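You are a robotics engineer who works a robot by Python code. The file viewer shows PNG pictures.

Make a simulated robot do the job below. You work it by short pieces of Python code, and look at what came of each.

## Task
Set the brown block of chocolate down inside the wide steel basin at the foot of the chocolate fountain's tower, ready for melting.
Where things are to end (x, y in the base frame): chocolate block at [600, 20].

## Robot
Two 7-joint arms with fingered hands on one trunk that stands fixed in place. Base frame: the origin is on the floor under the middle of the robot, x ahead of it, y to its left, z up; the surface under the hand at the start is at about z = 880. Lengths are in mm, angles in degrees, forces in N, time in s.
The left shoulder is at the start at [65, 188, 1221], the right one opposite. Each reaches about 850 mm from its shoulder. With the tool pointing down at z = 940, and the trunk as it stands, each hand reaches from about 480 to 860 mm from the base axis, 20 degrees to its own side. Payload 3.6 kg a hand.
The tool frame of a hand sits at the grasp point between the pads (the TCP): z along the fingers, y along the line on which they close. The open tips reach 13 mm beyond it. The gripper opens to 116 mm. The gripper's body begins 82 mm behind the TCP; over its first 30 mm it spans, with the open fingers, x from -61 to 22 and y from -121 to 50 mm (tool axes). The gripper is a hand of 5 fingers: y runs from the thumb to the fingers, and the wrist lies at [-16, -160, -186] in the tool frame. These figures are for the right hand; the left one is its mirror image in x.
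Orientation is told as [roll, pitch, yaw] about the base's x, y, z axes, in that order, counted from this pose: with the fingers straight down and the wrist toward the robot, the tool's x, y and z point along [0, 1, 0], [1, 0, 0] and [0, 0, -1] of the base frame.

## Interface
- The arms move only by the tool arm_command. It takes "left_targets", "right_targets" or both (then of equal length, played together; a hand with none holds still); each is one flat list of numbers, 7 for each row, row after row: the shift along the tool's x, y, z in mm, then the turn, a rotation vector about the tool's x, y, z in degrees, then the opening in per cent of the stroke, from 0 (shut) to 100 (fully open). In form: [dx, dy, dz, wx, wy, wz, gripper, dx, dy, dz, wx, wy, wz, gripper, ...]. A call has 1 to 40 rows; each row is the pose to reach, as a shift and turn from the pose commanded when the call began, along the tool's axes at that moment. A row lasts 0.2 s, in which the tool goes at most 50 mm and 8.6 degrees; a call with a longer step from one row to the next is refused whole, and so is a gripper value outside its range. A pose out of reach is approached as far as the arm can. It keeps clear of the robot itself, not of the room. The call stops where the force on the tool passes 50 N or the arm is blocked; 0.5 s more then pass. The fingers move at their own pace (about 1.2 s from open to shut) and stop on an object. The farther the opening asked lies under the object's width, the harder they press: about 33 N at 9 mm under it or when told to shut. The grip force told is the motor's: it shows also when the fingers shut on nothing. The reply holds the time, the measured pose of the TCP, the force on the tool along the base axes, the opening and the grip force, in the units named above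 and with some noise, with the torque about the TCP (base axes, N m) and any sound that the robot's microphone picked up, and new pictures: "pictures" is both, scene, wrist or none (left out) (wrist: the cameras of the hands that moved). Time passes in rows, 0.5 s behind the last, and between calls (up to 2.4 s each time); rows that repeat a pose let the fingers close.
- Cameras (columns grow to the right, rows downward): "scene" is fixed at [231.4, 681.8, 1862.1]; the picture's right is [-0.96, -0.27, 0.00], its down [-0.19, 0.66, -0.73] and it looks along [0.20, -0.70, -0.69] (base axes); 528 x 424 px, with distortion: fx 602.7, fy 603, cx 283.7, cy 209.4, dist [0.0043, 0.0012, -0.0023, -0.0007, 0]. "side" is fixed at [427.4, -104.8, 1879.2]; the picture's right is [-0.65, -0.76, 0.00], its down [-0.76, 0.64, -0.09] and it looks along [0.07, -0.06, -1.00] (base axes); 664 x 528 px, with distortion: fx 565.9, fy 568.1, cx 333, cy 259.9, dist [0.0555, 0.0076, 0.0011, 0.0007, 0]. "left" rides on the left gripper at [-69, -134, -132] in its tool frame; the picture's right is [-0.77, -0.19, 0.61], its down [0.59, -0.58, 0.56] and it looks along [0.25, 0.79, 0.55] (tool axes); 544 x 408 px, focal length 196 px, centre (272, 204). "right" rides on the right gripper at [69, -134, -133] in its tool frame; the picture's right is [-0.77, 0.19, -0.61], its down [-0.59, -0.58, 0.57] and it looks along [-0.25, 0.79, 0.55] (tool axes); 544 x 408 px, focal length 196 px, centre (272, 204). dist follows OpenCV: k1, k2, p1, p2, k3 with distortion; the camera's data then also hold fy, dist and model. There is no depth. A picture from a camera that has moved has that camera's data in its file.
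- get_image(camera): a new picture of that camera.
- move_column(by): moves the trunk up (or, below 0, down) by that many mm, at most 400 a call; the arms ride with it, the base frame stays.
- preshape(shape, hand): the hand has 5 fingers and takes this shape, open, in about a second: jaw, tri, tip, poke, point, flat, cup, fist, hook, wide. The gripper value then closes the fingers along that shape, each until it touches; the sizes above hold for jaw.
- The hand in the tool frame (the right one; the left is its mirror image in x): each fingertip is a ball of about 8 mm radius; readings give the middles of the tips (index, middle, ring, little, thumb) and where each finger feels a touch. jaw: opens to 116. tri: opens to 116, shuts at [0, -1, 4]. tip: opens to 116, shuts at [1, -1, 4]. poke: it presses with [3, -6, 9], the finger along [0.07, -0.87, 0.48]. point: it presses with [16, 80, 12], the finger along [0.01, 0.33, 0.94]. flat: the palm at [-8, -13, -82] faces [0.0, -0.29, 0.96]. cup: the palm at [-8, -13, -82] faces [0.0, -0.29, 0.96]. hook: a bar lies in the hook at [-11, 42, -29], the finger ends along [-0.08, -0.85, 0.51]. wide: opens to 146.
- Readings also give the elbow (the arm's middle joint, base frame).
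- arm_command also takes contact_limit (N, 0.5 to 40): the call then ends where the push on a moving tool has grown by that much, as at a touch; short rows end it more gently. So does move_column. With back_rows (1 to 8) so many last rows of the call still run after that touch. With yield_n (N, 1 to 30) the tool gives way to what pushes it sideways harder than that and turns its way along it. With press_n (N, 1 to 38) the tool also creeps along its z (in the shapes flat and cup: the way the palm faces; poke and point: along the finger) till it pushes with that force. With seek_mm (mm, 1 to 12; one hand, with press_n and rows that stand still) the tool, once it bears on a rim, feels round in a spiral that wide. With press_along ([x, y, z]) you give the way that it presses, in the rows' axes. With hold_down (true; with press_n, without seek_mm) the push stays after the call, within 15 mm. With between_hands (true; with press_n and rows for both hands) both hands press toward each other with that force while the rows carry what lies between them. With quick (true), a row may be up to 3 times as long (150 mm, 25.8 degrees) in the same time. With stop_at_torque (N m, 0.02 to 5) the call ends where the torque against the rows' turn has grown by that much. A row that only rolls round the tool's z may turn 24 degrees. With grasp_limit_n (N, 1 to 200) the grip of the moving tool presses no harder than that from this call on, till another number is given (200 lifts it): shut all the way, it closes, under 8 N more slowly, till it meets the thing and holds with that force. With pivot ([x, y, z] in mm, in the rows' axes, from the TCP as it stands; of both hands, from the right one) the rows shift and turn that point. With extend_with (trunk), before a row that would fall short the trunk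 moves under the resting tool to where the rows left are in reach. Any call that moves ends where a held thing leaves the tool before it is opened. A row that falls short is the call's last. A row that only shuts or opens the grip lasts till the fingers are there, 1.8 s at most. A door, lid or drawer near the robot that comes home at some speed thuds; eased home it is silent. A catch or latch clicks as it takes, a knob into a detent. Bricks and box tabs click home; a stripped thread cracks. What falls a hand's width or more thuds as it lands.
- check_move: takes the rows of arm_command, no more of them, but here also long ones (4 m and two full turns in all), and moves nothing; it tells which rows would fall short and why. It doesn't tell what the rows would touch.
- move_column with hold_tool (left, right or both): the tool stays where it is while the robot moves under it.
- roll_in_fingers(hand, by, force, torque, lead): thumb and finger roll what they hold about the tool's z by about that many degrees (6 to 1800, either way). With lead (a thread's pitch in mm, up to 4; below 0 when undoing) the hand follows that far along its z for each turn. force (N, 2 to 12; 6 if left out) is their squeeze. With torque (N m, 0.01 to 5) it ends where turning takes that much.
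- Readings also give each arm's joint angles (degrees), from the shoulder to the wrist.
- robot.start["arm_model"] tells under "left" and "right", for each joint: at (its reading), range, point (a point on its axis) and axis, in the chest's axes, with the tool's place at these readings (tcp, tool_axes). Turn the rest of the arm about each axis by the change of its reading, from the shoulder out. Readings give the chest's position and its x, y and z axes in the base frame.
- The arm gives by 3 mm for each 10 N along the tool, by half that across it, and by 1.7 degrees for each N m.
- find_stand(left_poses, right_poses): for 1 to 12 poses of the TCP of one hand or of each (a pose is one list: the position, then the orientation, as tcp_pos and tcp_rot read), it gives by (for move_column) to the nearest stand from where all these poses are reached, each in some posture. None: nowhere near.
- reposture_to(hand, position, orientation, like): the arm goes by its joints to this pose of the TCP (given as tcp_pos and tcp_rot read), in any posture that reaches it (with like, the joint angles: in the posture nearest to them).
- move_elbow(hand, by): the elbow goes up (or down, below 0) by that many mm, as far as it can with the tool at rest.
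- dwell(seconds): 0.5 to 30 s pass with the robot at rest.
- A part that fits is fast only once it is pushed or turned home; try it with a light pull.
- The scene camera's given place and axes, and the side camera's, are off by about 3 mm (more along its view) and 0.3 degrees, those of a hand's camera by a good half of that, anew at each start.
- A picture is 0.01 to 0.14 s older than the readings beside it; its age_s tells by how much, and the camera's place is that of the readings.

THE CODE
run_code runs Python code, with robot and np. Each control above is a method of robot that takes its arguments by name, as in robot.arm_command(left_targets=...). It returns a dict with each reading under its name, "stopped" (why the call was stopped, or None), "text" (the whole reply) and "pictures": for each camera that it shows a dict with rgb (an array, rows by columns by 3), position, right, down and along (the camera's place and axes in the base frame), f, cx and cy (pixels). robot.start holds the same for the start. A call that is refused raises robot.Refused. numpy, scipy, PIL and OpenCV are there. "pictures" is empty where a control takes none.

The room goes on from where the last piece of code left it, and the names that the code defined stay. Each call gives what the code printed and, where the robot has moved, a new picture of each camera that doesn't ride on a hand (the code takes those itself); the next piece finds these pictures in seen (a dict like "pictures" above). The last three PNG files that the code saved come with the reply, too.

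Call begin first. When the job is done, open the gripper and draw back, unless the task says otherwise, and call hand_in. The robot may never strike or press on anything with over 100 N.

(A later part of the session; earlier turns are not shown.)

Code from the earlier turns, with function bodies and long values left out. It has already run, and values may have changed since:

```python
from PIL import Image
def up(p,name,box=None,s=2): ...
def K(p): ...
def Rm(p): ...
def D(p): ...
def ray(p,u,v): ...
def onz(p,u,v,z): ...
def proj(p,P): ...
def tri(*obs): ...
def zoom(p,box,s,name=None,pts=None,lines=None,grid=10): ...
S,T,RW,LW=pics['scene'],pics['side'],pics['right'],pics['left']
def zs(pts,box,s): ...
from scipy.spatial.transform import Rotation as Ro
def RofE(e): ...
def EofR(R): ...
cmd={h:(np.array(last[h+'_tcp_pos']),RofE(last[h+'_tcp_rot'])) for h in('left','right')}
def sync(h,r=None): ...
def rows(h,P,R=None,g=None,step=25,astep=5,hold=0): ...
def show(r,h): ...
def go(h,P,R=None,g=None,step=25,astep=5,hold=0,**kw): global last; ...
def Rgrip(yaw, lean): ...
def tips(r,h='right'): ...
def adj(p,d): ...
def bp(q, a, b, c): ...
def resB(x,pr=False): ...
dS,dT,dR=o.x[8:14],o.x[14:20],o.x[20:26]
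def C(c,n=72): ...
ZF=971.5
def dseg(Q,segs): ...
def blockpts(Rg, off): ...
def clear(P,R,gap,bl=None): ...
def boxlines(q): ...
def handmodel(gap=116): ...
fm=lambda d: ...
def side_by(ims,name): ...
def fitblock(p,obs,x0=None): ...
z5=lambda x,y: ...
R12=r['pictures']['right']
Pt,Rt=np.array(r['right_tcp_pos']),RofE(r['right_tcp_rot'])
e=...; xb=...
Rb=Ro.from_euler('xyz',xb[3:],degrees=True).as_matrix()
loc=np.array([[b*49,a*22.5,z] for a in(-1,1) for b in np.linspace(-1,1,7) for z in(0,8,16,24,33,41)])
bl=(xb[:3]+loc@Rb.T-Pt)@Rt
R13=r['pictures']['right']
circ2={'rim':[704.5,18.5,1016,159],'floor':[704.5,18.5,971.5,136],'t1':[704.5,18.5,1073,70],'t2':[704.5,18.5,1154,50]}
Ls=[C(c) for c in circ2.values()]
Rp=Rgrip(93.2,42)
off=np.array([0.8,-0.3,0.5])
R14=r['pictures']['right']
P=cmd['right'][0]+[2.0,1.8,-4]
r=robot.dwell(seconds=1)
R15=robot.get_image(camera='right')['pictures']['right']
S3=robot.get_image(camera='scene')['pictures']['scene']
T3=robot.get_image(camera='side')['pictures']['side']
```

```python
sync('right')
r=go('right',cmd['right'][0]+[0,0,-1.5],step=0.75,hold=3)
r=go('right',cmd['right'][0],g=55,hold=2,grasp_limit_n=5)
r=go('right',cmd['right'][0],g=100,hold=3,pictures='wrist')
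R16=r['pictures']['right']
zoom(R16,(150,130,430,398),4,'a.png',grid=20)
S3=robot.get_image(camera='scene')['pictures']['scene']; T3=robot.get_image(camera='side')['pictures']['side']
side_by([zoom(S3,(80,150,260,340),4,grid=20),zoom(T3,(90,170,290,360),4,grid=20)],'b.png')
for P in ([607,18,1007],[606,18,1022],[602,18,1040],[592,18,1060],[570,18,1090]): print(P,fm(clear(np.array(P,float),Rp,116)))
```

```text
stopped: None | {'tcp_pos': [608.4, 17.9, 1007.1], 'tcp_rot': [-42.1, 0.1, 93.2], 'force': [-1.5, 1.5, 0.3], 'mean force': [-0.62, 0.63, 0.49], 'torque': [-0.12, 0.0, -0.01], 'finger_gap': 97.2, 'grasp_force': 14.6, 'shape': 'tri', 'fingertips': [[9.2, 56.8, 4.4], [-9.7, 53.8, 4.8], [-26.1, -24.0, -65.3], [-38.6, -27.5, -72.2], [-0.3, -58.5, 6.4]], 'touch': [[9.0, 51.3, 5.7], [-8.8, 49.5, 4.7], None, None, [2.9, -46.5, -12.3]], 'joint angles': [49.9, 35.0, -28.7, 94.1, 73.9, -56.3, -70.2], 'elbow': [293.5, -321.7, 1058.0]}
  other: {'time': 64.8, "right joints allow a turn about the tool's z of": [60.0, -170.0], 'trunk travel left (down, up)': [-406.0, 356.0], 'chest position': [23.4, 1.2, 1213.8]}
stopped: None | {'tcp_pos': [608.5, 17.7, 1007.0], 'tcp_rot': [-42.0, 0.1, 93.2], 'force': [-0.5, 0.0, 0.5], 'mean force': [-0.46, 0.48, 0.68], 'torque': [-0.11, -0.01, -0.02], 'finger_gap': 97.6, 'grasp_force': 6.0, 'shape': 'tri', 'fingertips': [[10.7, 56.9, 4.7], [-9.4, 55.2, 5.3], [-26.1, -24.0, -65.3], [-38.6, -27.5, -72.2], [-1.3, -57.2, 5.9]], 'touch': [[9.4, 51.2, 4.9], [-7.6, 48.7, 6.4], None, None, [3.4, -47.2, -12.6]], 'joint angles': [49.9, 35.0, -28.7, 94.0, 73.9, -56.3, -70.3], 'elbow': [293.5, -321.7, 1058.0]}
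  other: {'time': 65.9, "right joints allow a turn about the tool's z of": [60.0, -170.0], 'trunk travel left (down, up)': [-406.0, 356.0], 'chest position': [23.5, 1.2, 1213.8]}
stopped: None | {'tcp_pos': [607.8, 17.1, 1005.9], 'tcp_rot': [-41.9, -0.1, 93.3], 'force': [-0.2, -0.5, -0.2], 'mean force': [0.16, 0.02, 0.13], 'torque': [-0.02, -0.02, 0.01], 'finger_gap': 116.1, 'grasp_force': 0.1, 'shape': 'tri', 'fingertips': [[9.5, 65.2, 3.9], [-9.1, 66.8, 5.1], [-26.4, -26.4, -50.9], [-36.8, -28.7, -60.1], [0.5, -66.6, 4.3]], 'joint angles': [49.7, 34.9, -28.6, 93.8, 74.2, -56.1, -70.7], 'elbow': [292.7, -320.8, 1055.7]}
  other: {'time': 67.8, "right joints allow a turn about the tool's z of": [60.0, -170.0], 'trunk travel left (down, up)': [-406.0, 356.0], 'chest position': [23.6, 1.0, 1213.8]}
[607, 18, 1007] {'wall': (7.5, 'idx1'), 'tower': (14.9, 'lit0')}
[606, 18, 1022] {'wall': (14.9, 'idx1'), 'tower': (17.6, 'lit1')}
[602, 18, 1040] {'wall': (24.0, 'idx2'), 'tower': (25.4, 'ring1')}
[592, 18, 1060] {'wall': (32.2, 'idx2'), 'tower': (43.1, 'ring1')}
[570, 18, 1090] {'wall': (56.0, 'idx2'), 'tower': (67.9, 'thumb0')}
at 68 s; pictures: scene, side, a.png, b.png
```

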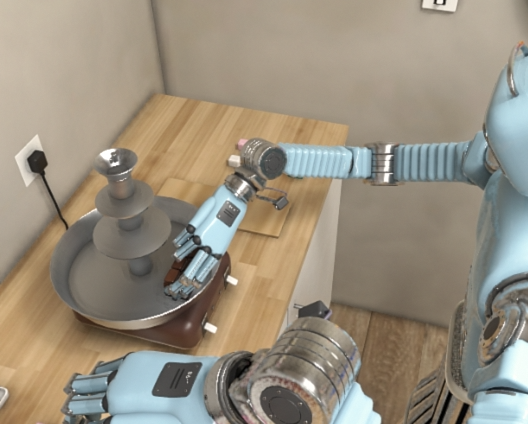

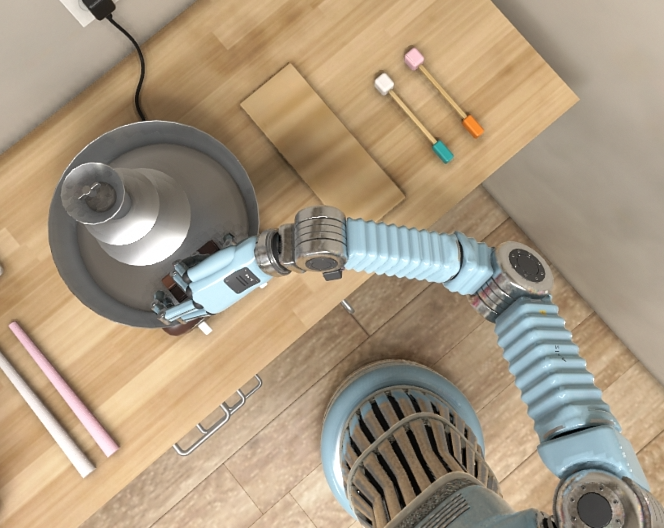

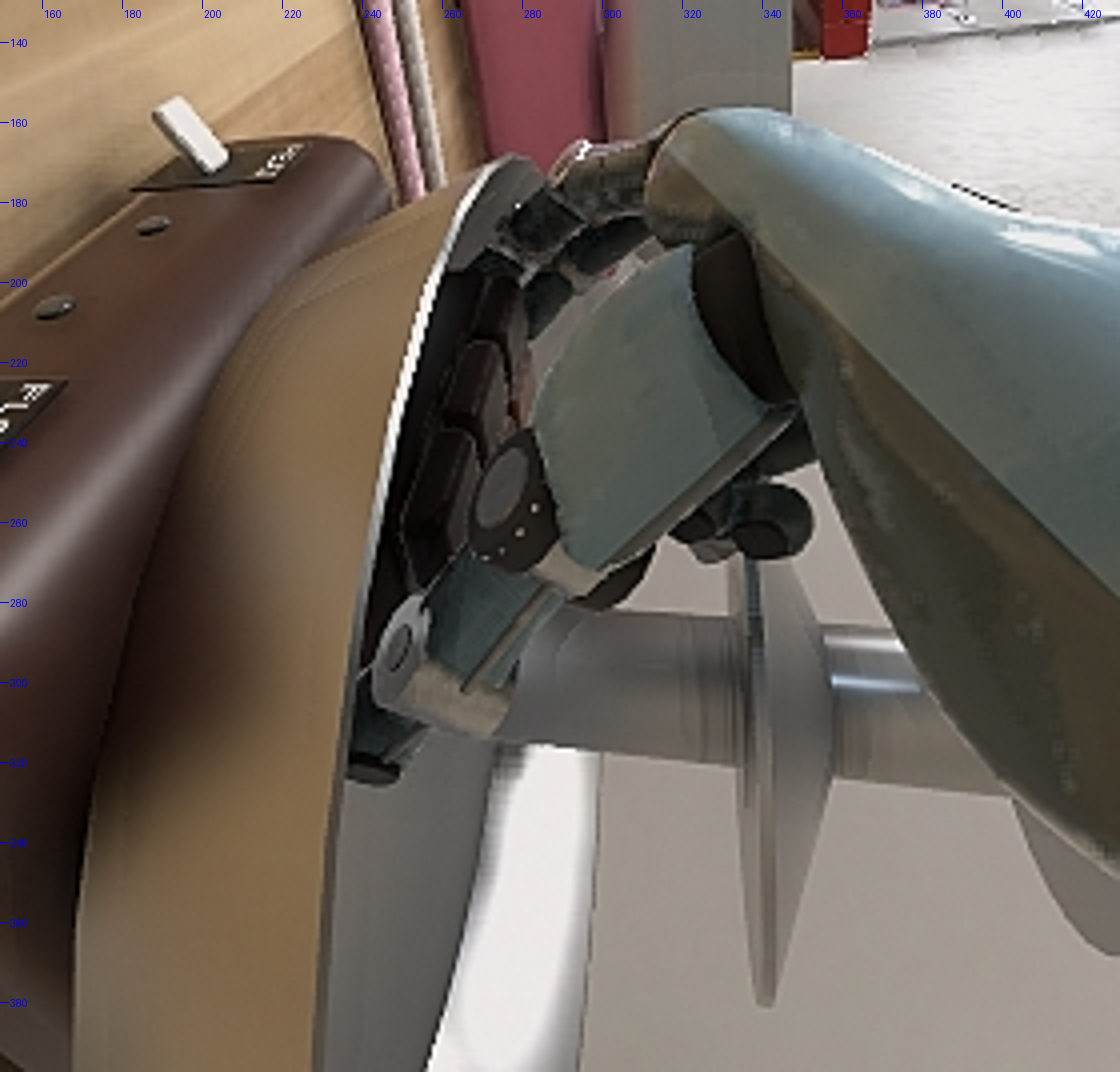

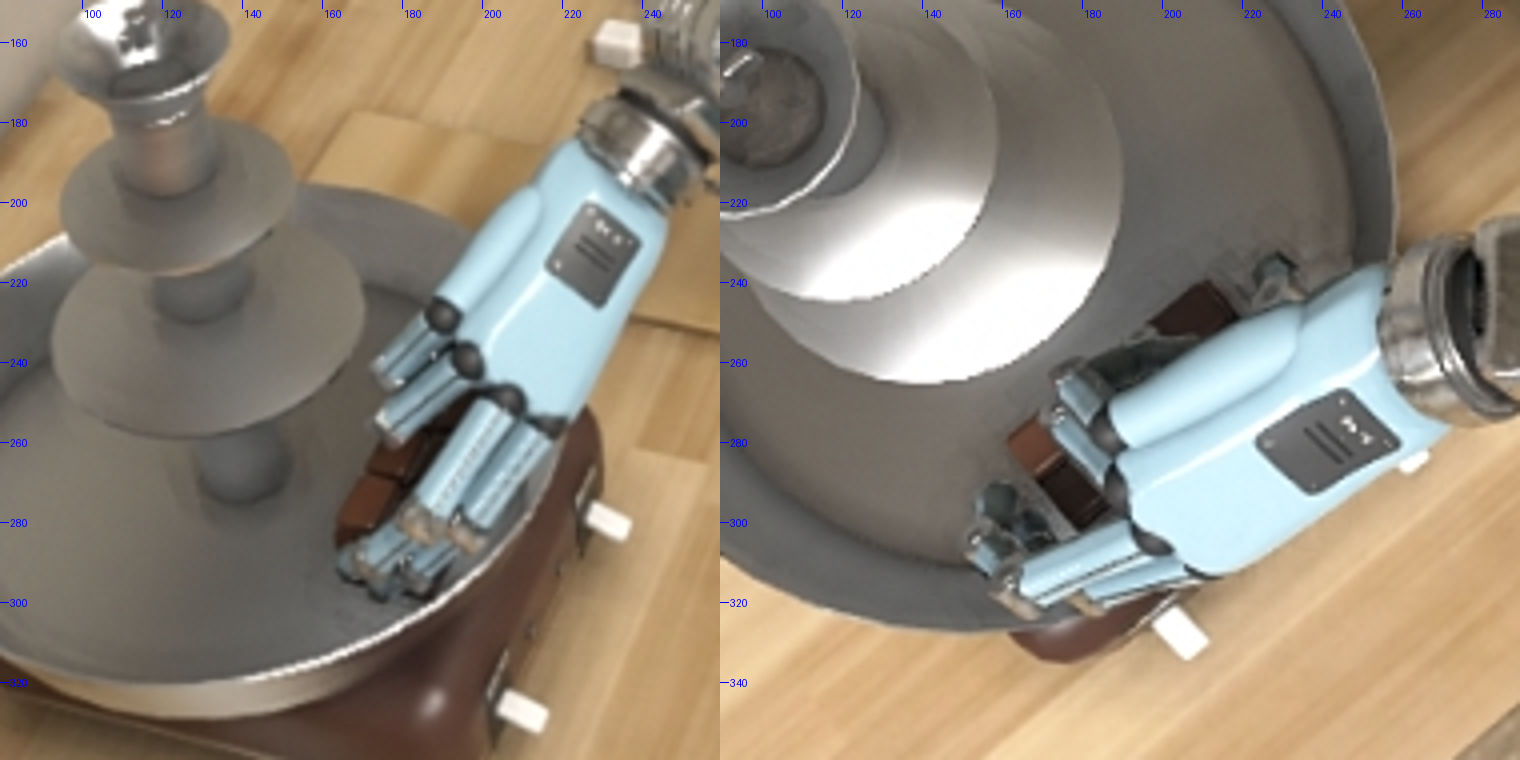

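```python
for P in ([604,17,1022],[599,17,1040],[588,17,1060],[565,15,1090]):
    r=go('right',P,step=4,contact_limit=3)
    if r['stopped']: break
else:
    r=go('right',[520,-40,1130],step=15,pictures='wrist'); R17=r['pictures']['right']
    r=go('right',[470,-250,1170],Rgrip(75,35),step=22,astep=3)
S4=robot.get_image(camera='scene')['pictures']['scene']; T4=robot.get_image(camera='side')['pictures']['side']
side_by([zoom(S4,(150,230,220,310),10),zoom(T4,(150,230,240,310),10)],'a.png')
up(R17,'b.png',s=2)
side_by([Image.fromarray(T['rgb']),Image.fromarray(T4['rgb'])],'c.png')
```

```text
stopped: None | {'tcp_pos': [604.9, 16.8, 1020.2], 'tcp_rot': [-41.9, -0.1, 93.2], 'force': [-0.9, -0.2, -0.1], 'torque': [-0.01, 0.0, -0.01], 'finger_gap': 116.1, 'grasp_force': 0.0, 'shape': 'tri', 'fingertips': [[9.5, 65.2, 3.9], [-9.1, 66.8, 5.1], [-26.4, -26.4, -50.9], [-36.8, -28.7, -60.1], [0.5, -66.6, 4.3]], 'joint angles': [50.6, 35.7, -28.1, 95.5, 74.1, -57.3, -68.5], 'elbow': [293.5, -322.1, 1059.3]}
  other: {'time': 69.0, "right joints allow a turn about the tool's z of": [70.0, -170.0], 'trunk travel left (down, up)': [-406.0, 356.0], 'chest position': [23.6, 1.0, 1213.8]}
stopped: None | {'tcp_pos': [599.5, 16.1, 1038.0], 'tcp_rot': [-41.9, -0.2, 93.3], 'force': [-0.6, 0.2, 0.1], 'torque': [-0.02, -0.01, -0.01], 'finger_gap': 116.1, 'grasp_force': 0.1, 'shape': 'tri', 'fingertips': [[9.5, 65.2, 3.9], [-9.1, 66.8, 5.1], [-26.4, -26.4, -50.9], [-36.8, -28.7, -60.1], [0.5, -66.6, 4.3]], 'joint angles': [51.8, 36.5, -27.5, 97.3, 74.3, -58.7, -66.1], 'elbow': [298.5, -325.4, 1069.1]}
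  other: {'time': 70.3, "right joints allow a turn about the tool's z of": [70.0, -170.0], 'trunk travel left (down, up)': [-406.0, 356.0], 'chest position': [23.6, 1.0, 1213.8]}
stopped: None | {'tcp_pos': [589.8, 16.7, 1058.4], 'tcp_rot': [-41.9, -0.2, 93.3], 'force': [0.0, -0.7, 1.1], 'torque': [0.01, -0.01, 0.0], 'finger_gap': 116.1, 'grasp_force': 0.0, 'shape': 'tri', 'fingertips': [[9.5, 65.2, 3.9], [-9.1, 66.8, 5.1], [-26.4, -26.4, -50.9], [-36.8, -28.7, -60.1], [0.5, -66.6, 4.3]], 'joint angles': [52.7, 38.0, -26.6, 100.7, 74.3, -60.6, -62.5], 'elbow': [300.9, -331.6, 1074.6]}
  other: {'time': 71.9, "right joints allow a turn about the tool's z of": [70.0, -170.0], 'trunk travel left (down, up)': [-406.0, 356.0], 'chest position': [23.5, 1.0, 1213.8]}
stopped: None | {'tcp_pos': [565.9, 15.0, 1088.6], 'tcp_rot': [-41.9, -0.2, 93.3], 'force': [-0.6, 0.1, 0.1], 'torque': [0.02, 0.0, 0.01], 'finger_gap': 116.1, 'grasp_force': 0.0, 'shape': 'tri', 'fingertips': [[9.5, 65.2, 3.9], [-9.1, 66.8, 5.1], [-26.4, -26.4, -50.9], [-36.8, -28.7, -60.1], [0.5, -66.6, 4.3]], 'joint angles': [53.7, 40.3, -25.0, 106.8, 74.3, -63.4, -56.5], 'elbow': [301.9, -342.6, 1091.6]}
  other: {'time': 74.3, "right joints allow a turn about the tool's z of": [80.0, -190.0], 'trunk travel left (down, up)': [-406.0, 356.0], 'chest position': [23.6, 0.9, 1213.8]}
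stopped: None | {'tcp_pos': [519.6, -41.6, 1129.1], 'tcp_rot': [-41.9, -0.2, 93.3], 'force': [0.7, 0.4, 0.3], 'torque': [-0.02, 0.0, -0.03], 'finger_gap': 116.1, 'grasp_force': 0.1, 'shape': 'tri', 'fingertips': [[9.5, 65.2, 3.9], [-9.1, 66.8, 5.1], [-26.4, -26.4, -50.9], [-36.8, -28.7, -60.1], [0.5, -66.6, 4.3]], 'joint angles': [49.9, 50.0, -16.1, 117.0, 83.1, -67.7, -53.3], 'elbow': [273.6, -390.8, 1106.3]}
  other: {'time': 76.0, "right joints allow a turn about the tool's z of": [90.0, -260.0], 'trunk travel left (down, up)': [-406.0, 356.0], 'chest position': [23.7, 1.0, 1213.8]}
stopped: None | {'tcp_pos': [471.4, -250.8, 1168.8], 'tcp_rot': [-35.1, -0.2, 74.9], 'force': [0.0, 1.0, 0.1], 'torque': [0.01, -0.02, -0.02], 'finger_gap': 116.1, 'grasp_force': 0.1, 'shape': 'tri', 'fingertips': [[9.5, 65.2, 3.9], [-9.1, 66.8, 5.1], [-26.4, -26.4, -50.9], [-36.8, -28.7, -60.1], [0.5, -66.6, 4.3]], 'joint angles': [25.5, 69.7, 18.5, 117.1, 100.8, -76.8, -52.5], 'elbow': [147.6, -479.7, 1134.9]}
  other: {'time': 78.4, "right joints allow a turn about the tool's z of": [40.0, -190.0], 'trunk travel left (down, up)': [-406.0, 356.0], 'chest position': [23.5, 0.8, 1213.5]}
at 78 s; pictures: scene, side, a.png, b.png, c.png
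```

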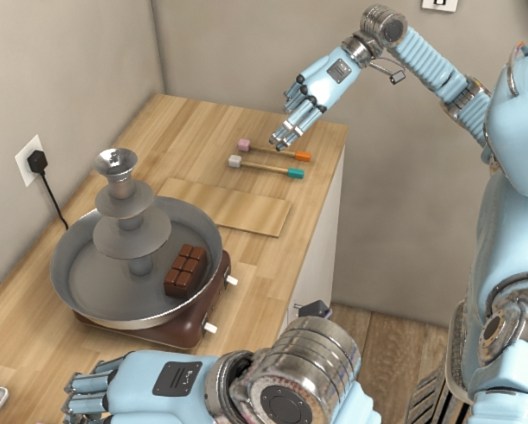

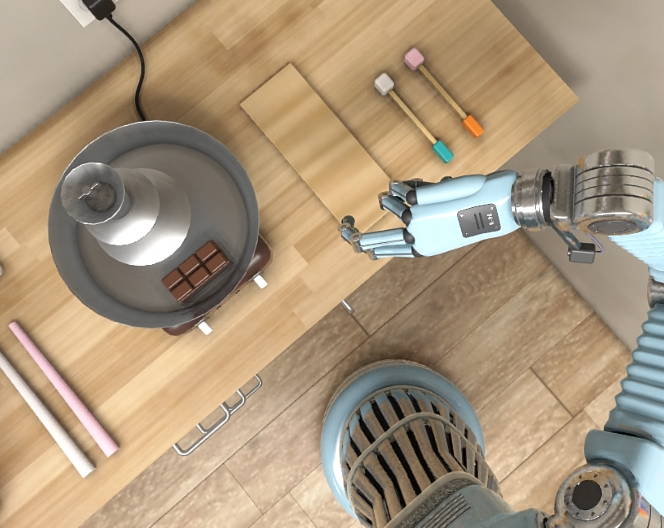

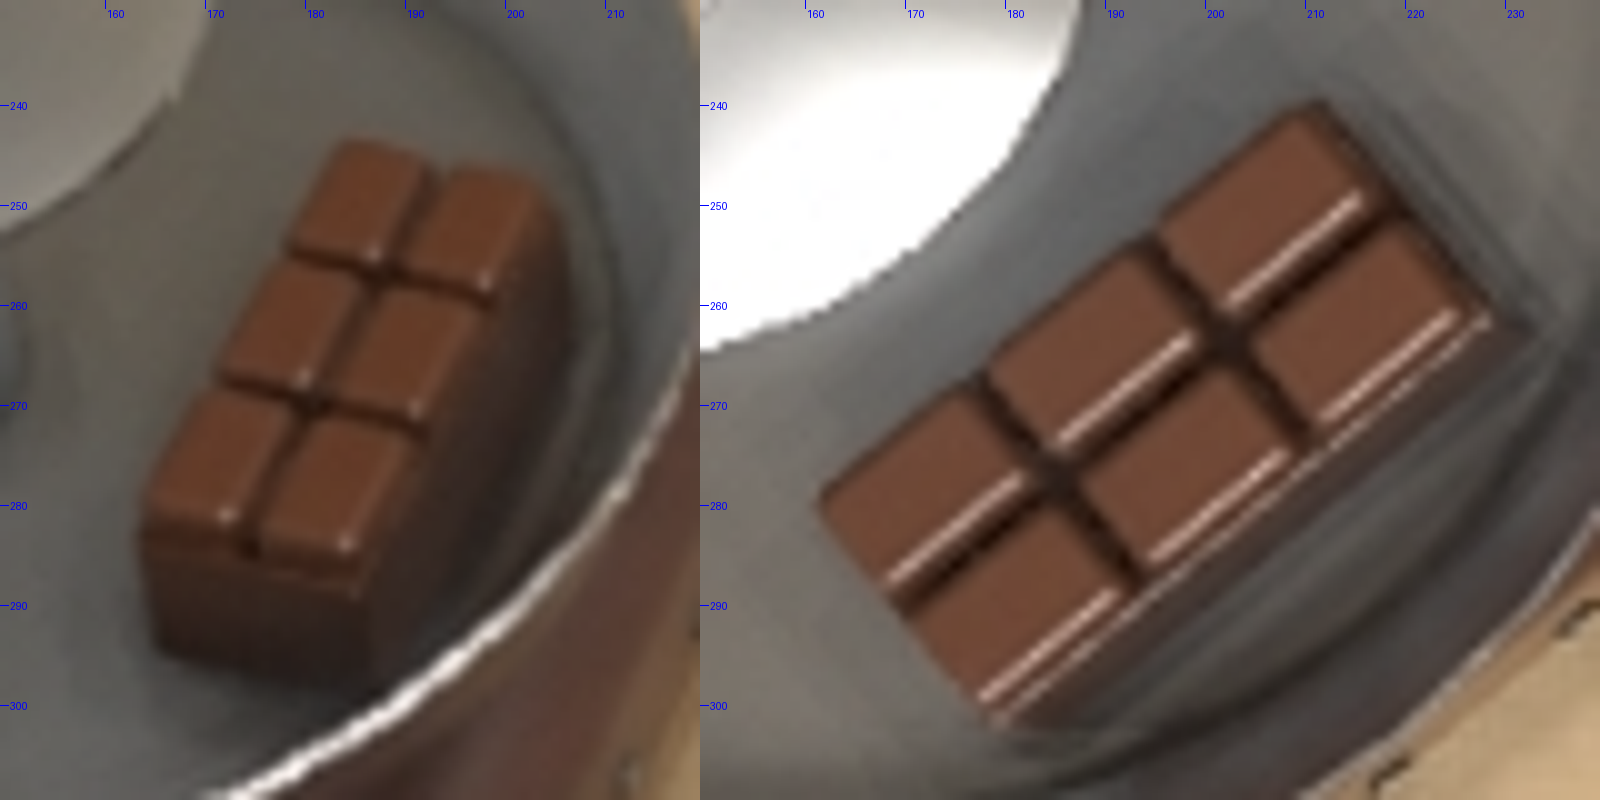

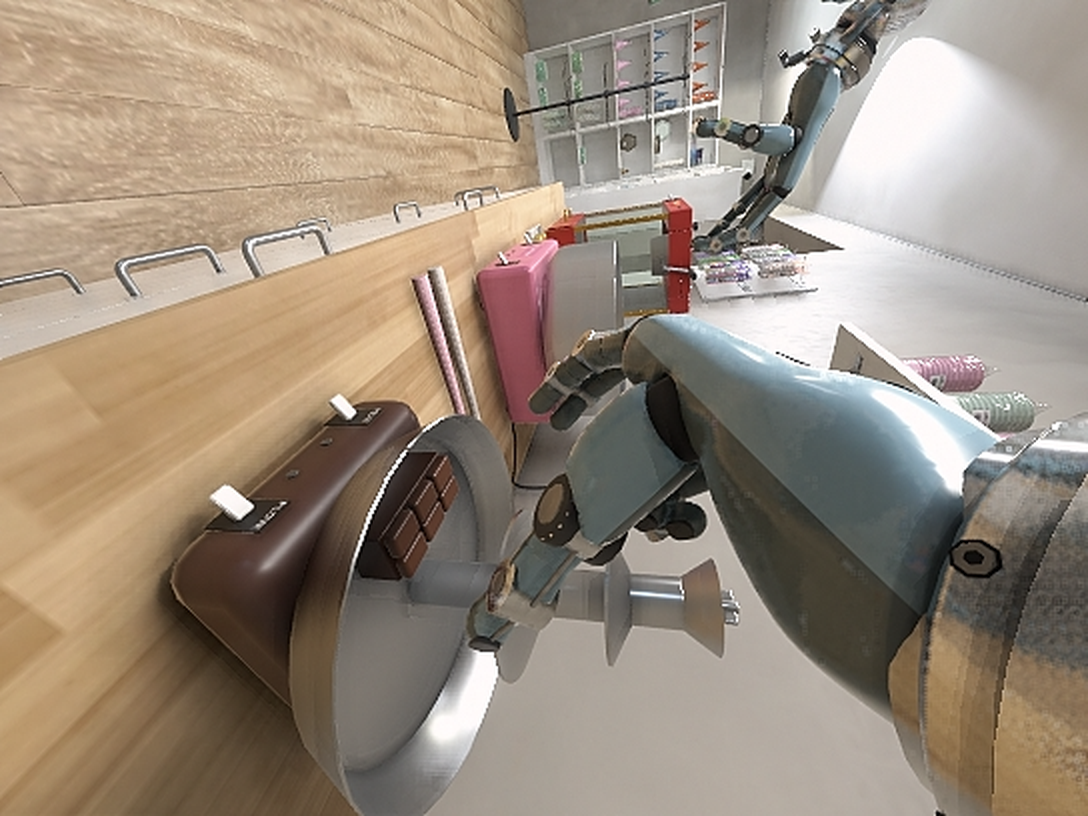

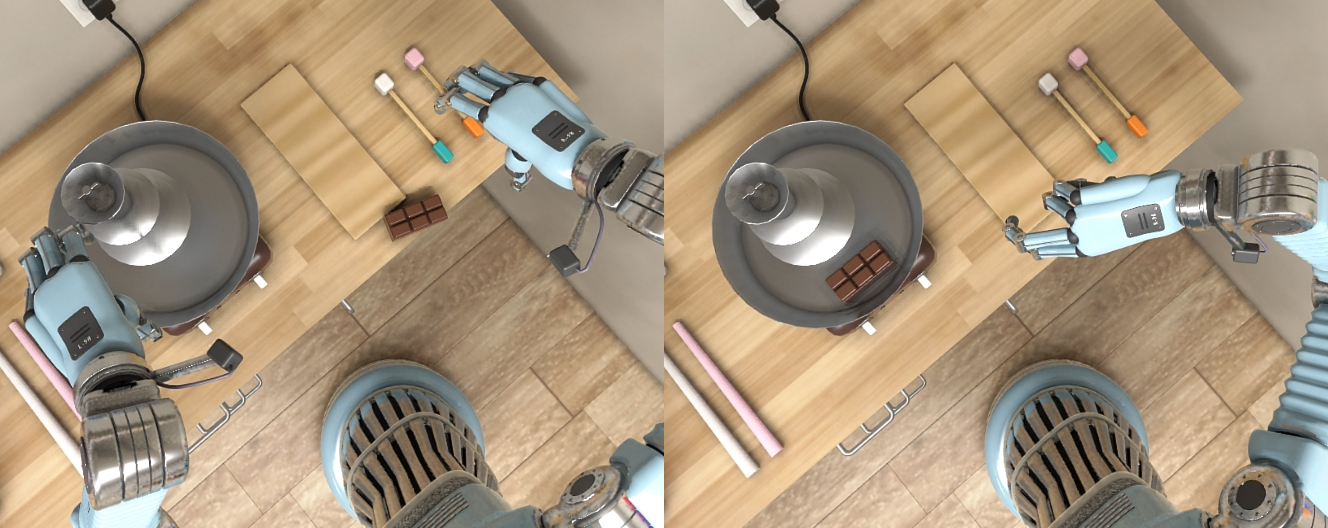

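```python
Sa,Ta=adj(S4,dS),adj(T4,dT)
zS=lambda x,y:(150+x/10-.5,230+y/10-.5); zT=lambda x,y:(150+(x-700)/10-.5,230+y/10-.5)
a,e1=tri((Sa,*zS(311,406)),(Ta,*zT(1057,478))); b,e2=tri((Sa,*zS(385,276)),(Ta,*zT(1224,345)))
print(a,e1,b,e2,'centre',(a+b)/2)
side_by([zoom(T,(230,50,330,130),7),zoom(T4,(230,50,330,130),7)],'a.png')
side_by([zoom(T,(170,230,290,345),6),zoom(T4,(170,230,290,345),6)],'b.png')
```

```text
[ 609.71   35.72 1014.42] [array([ 0., -0.]), array([0., 0.])] [ 608.41    3.46 1015.94] [array([-0.1, -0. ]), array([0.2, 0.1])] centre [ 609.06   19.59 1015.18]
at 78 s; pictures: a.png, b.png
```

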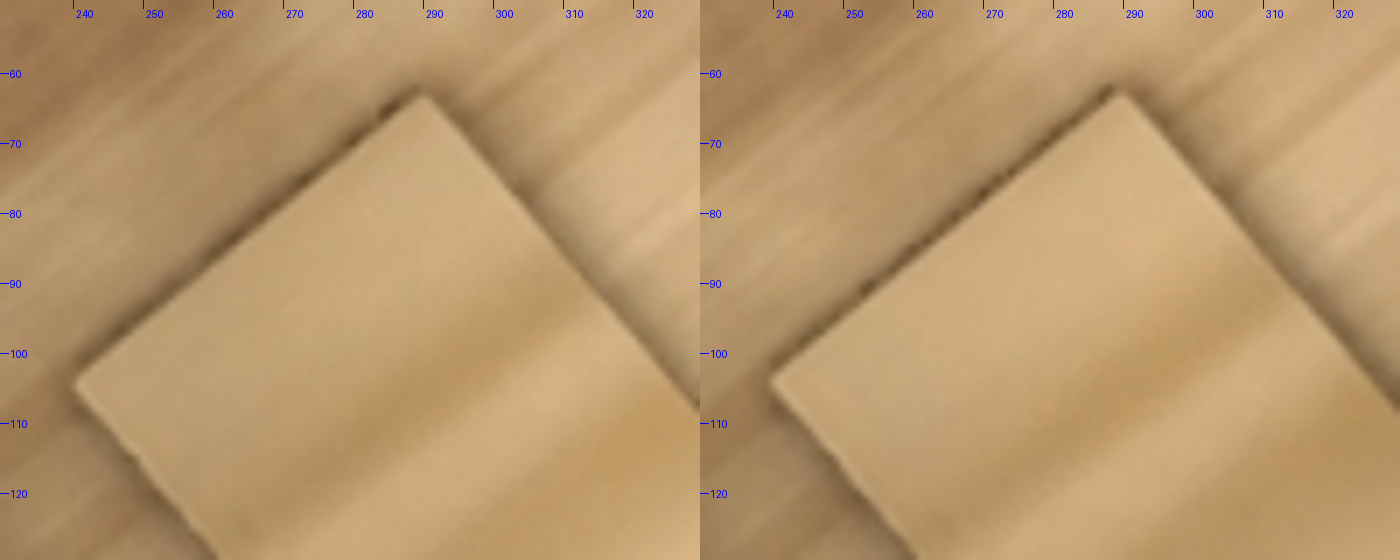

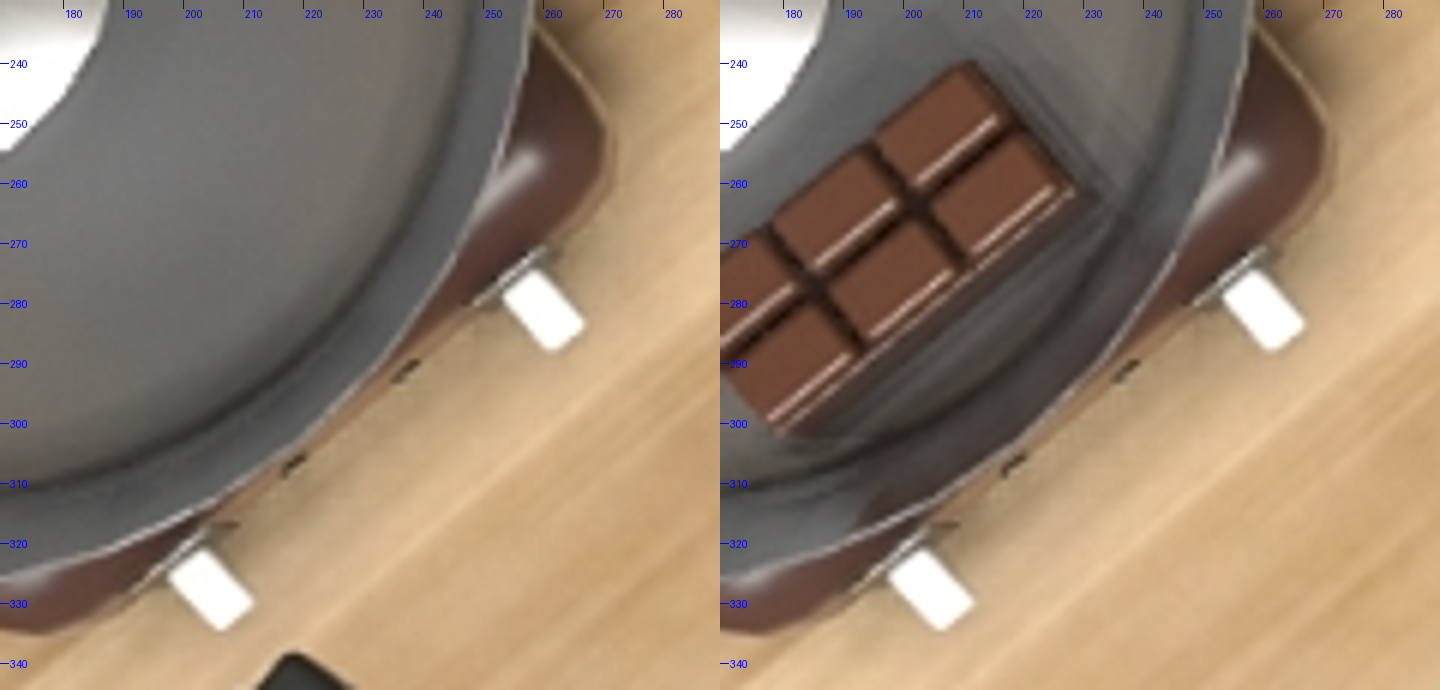

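Request:
hand_in()

```text
Handed in.
```

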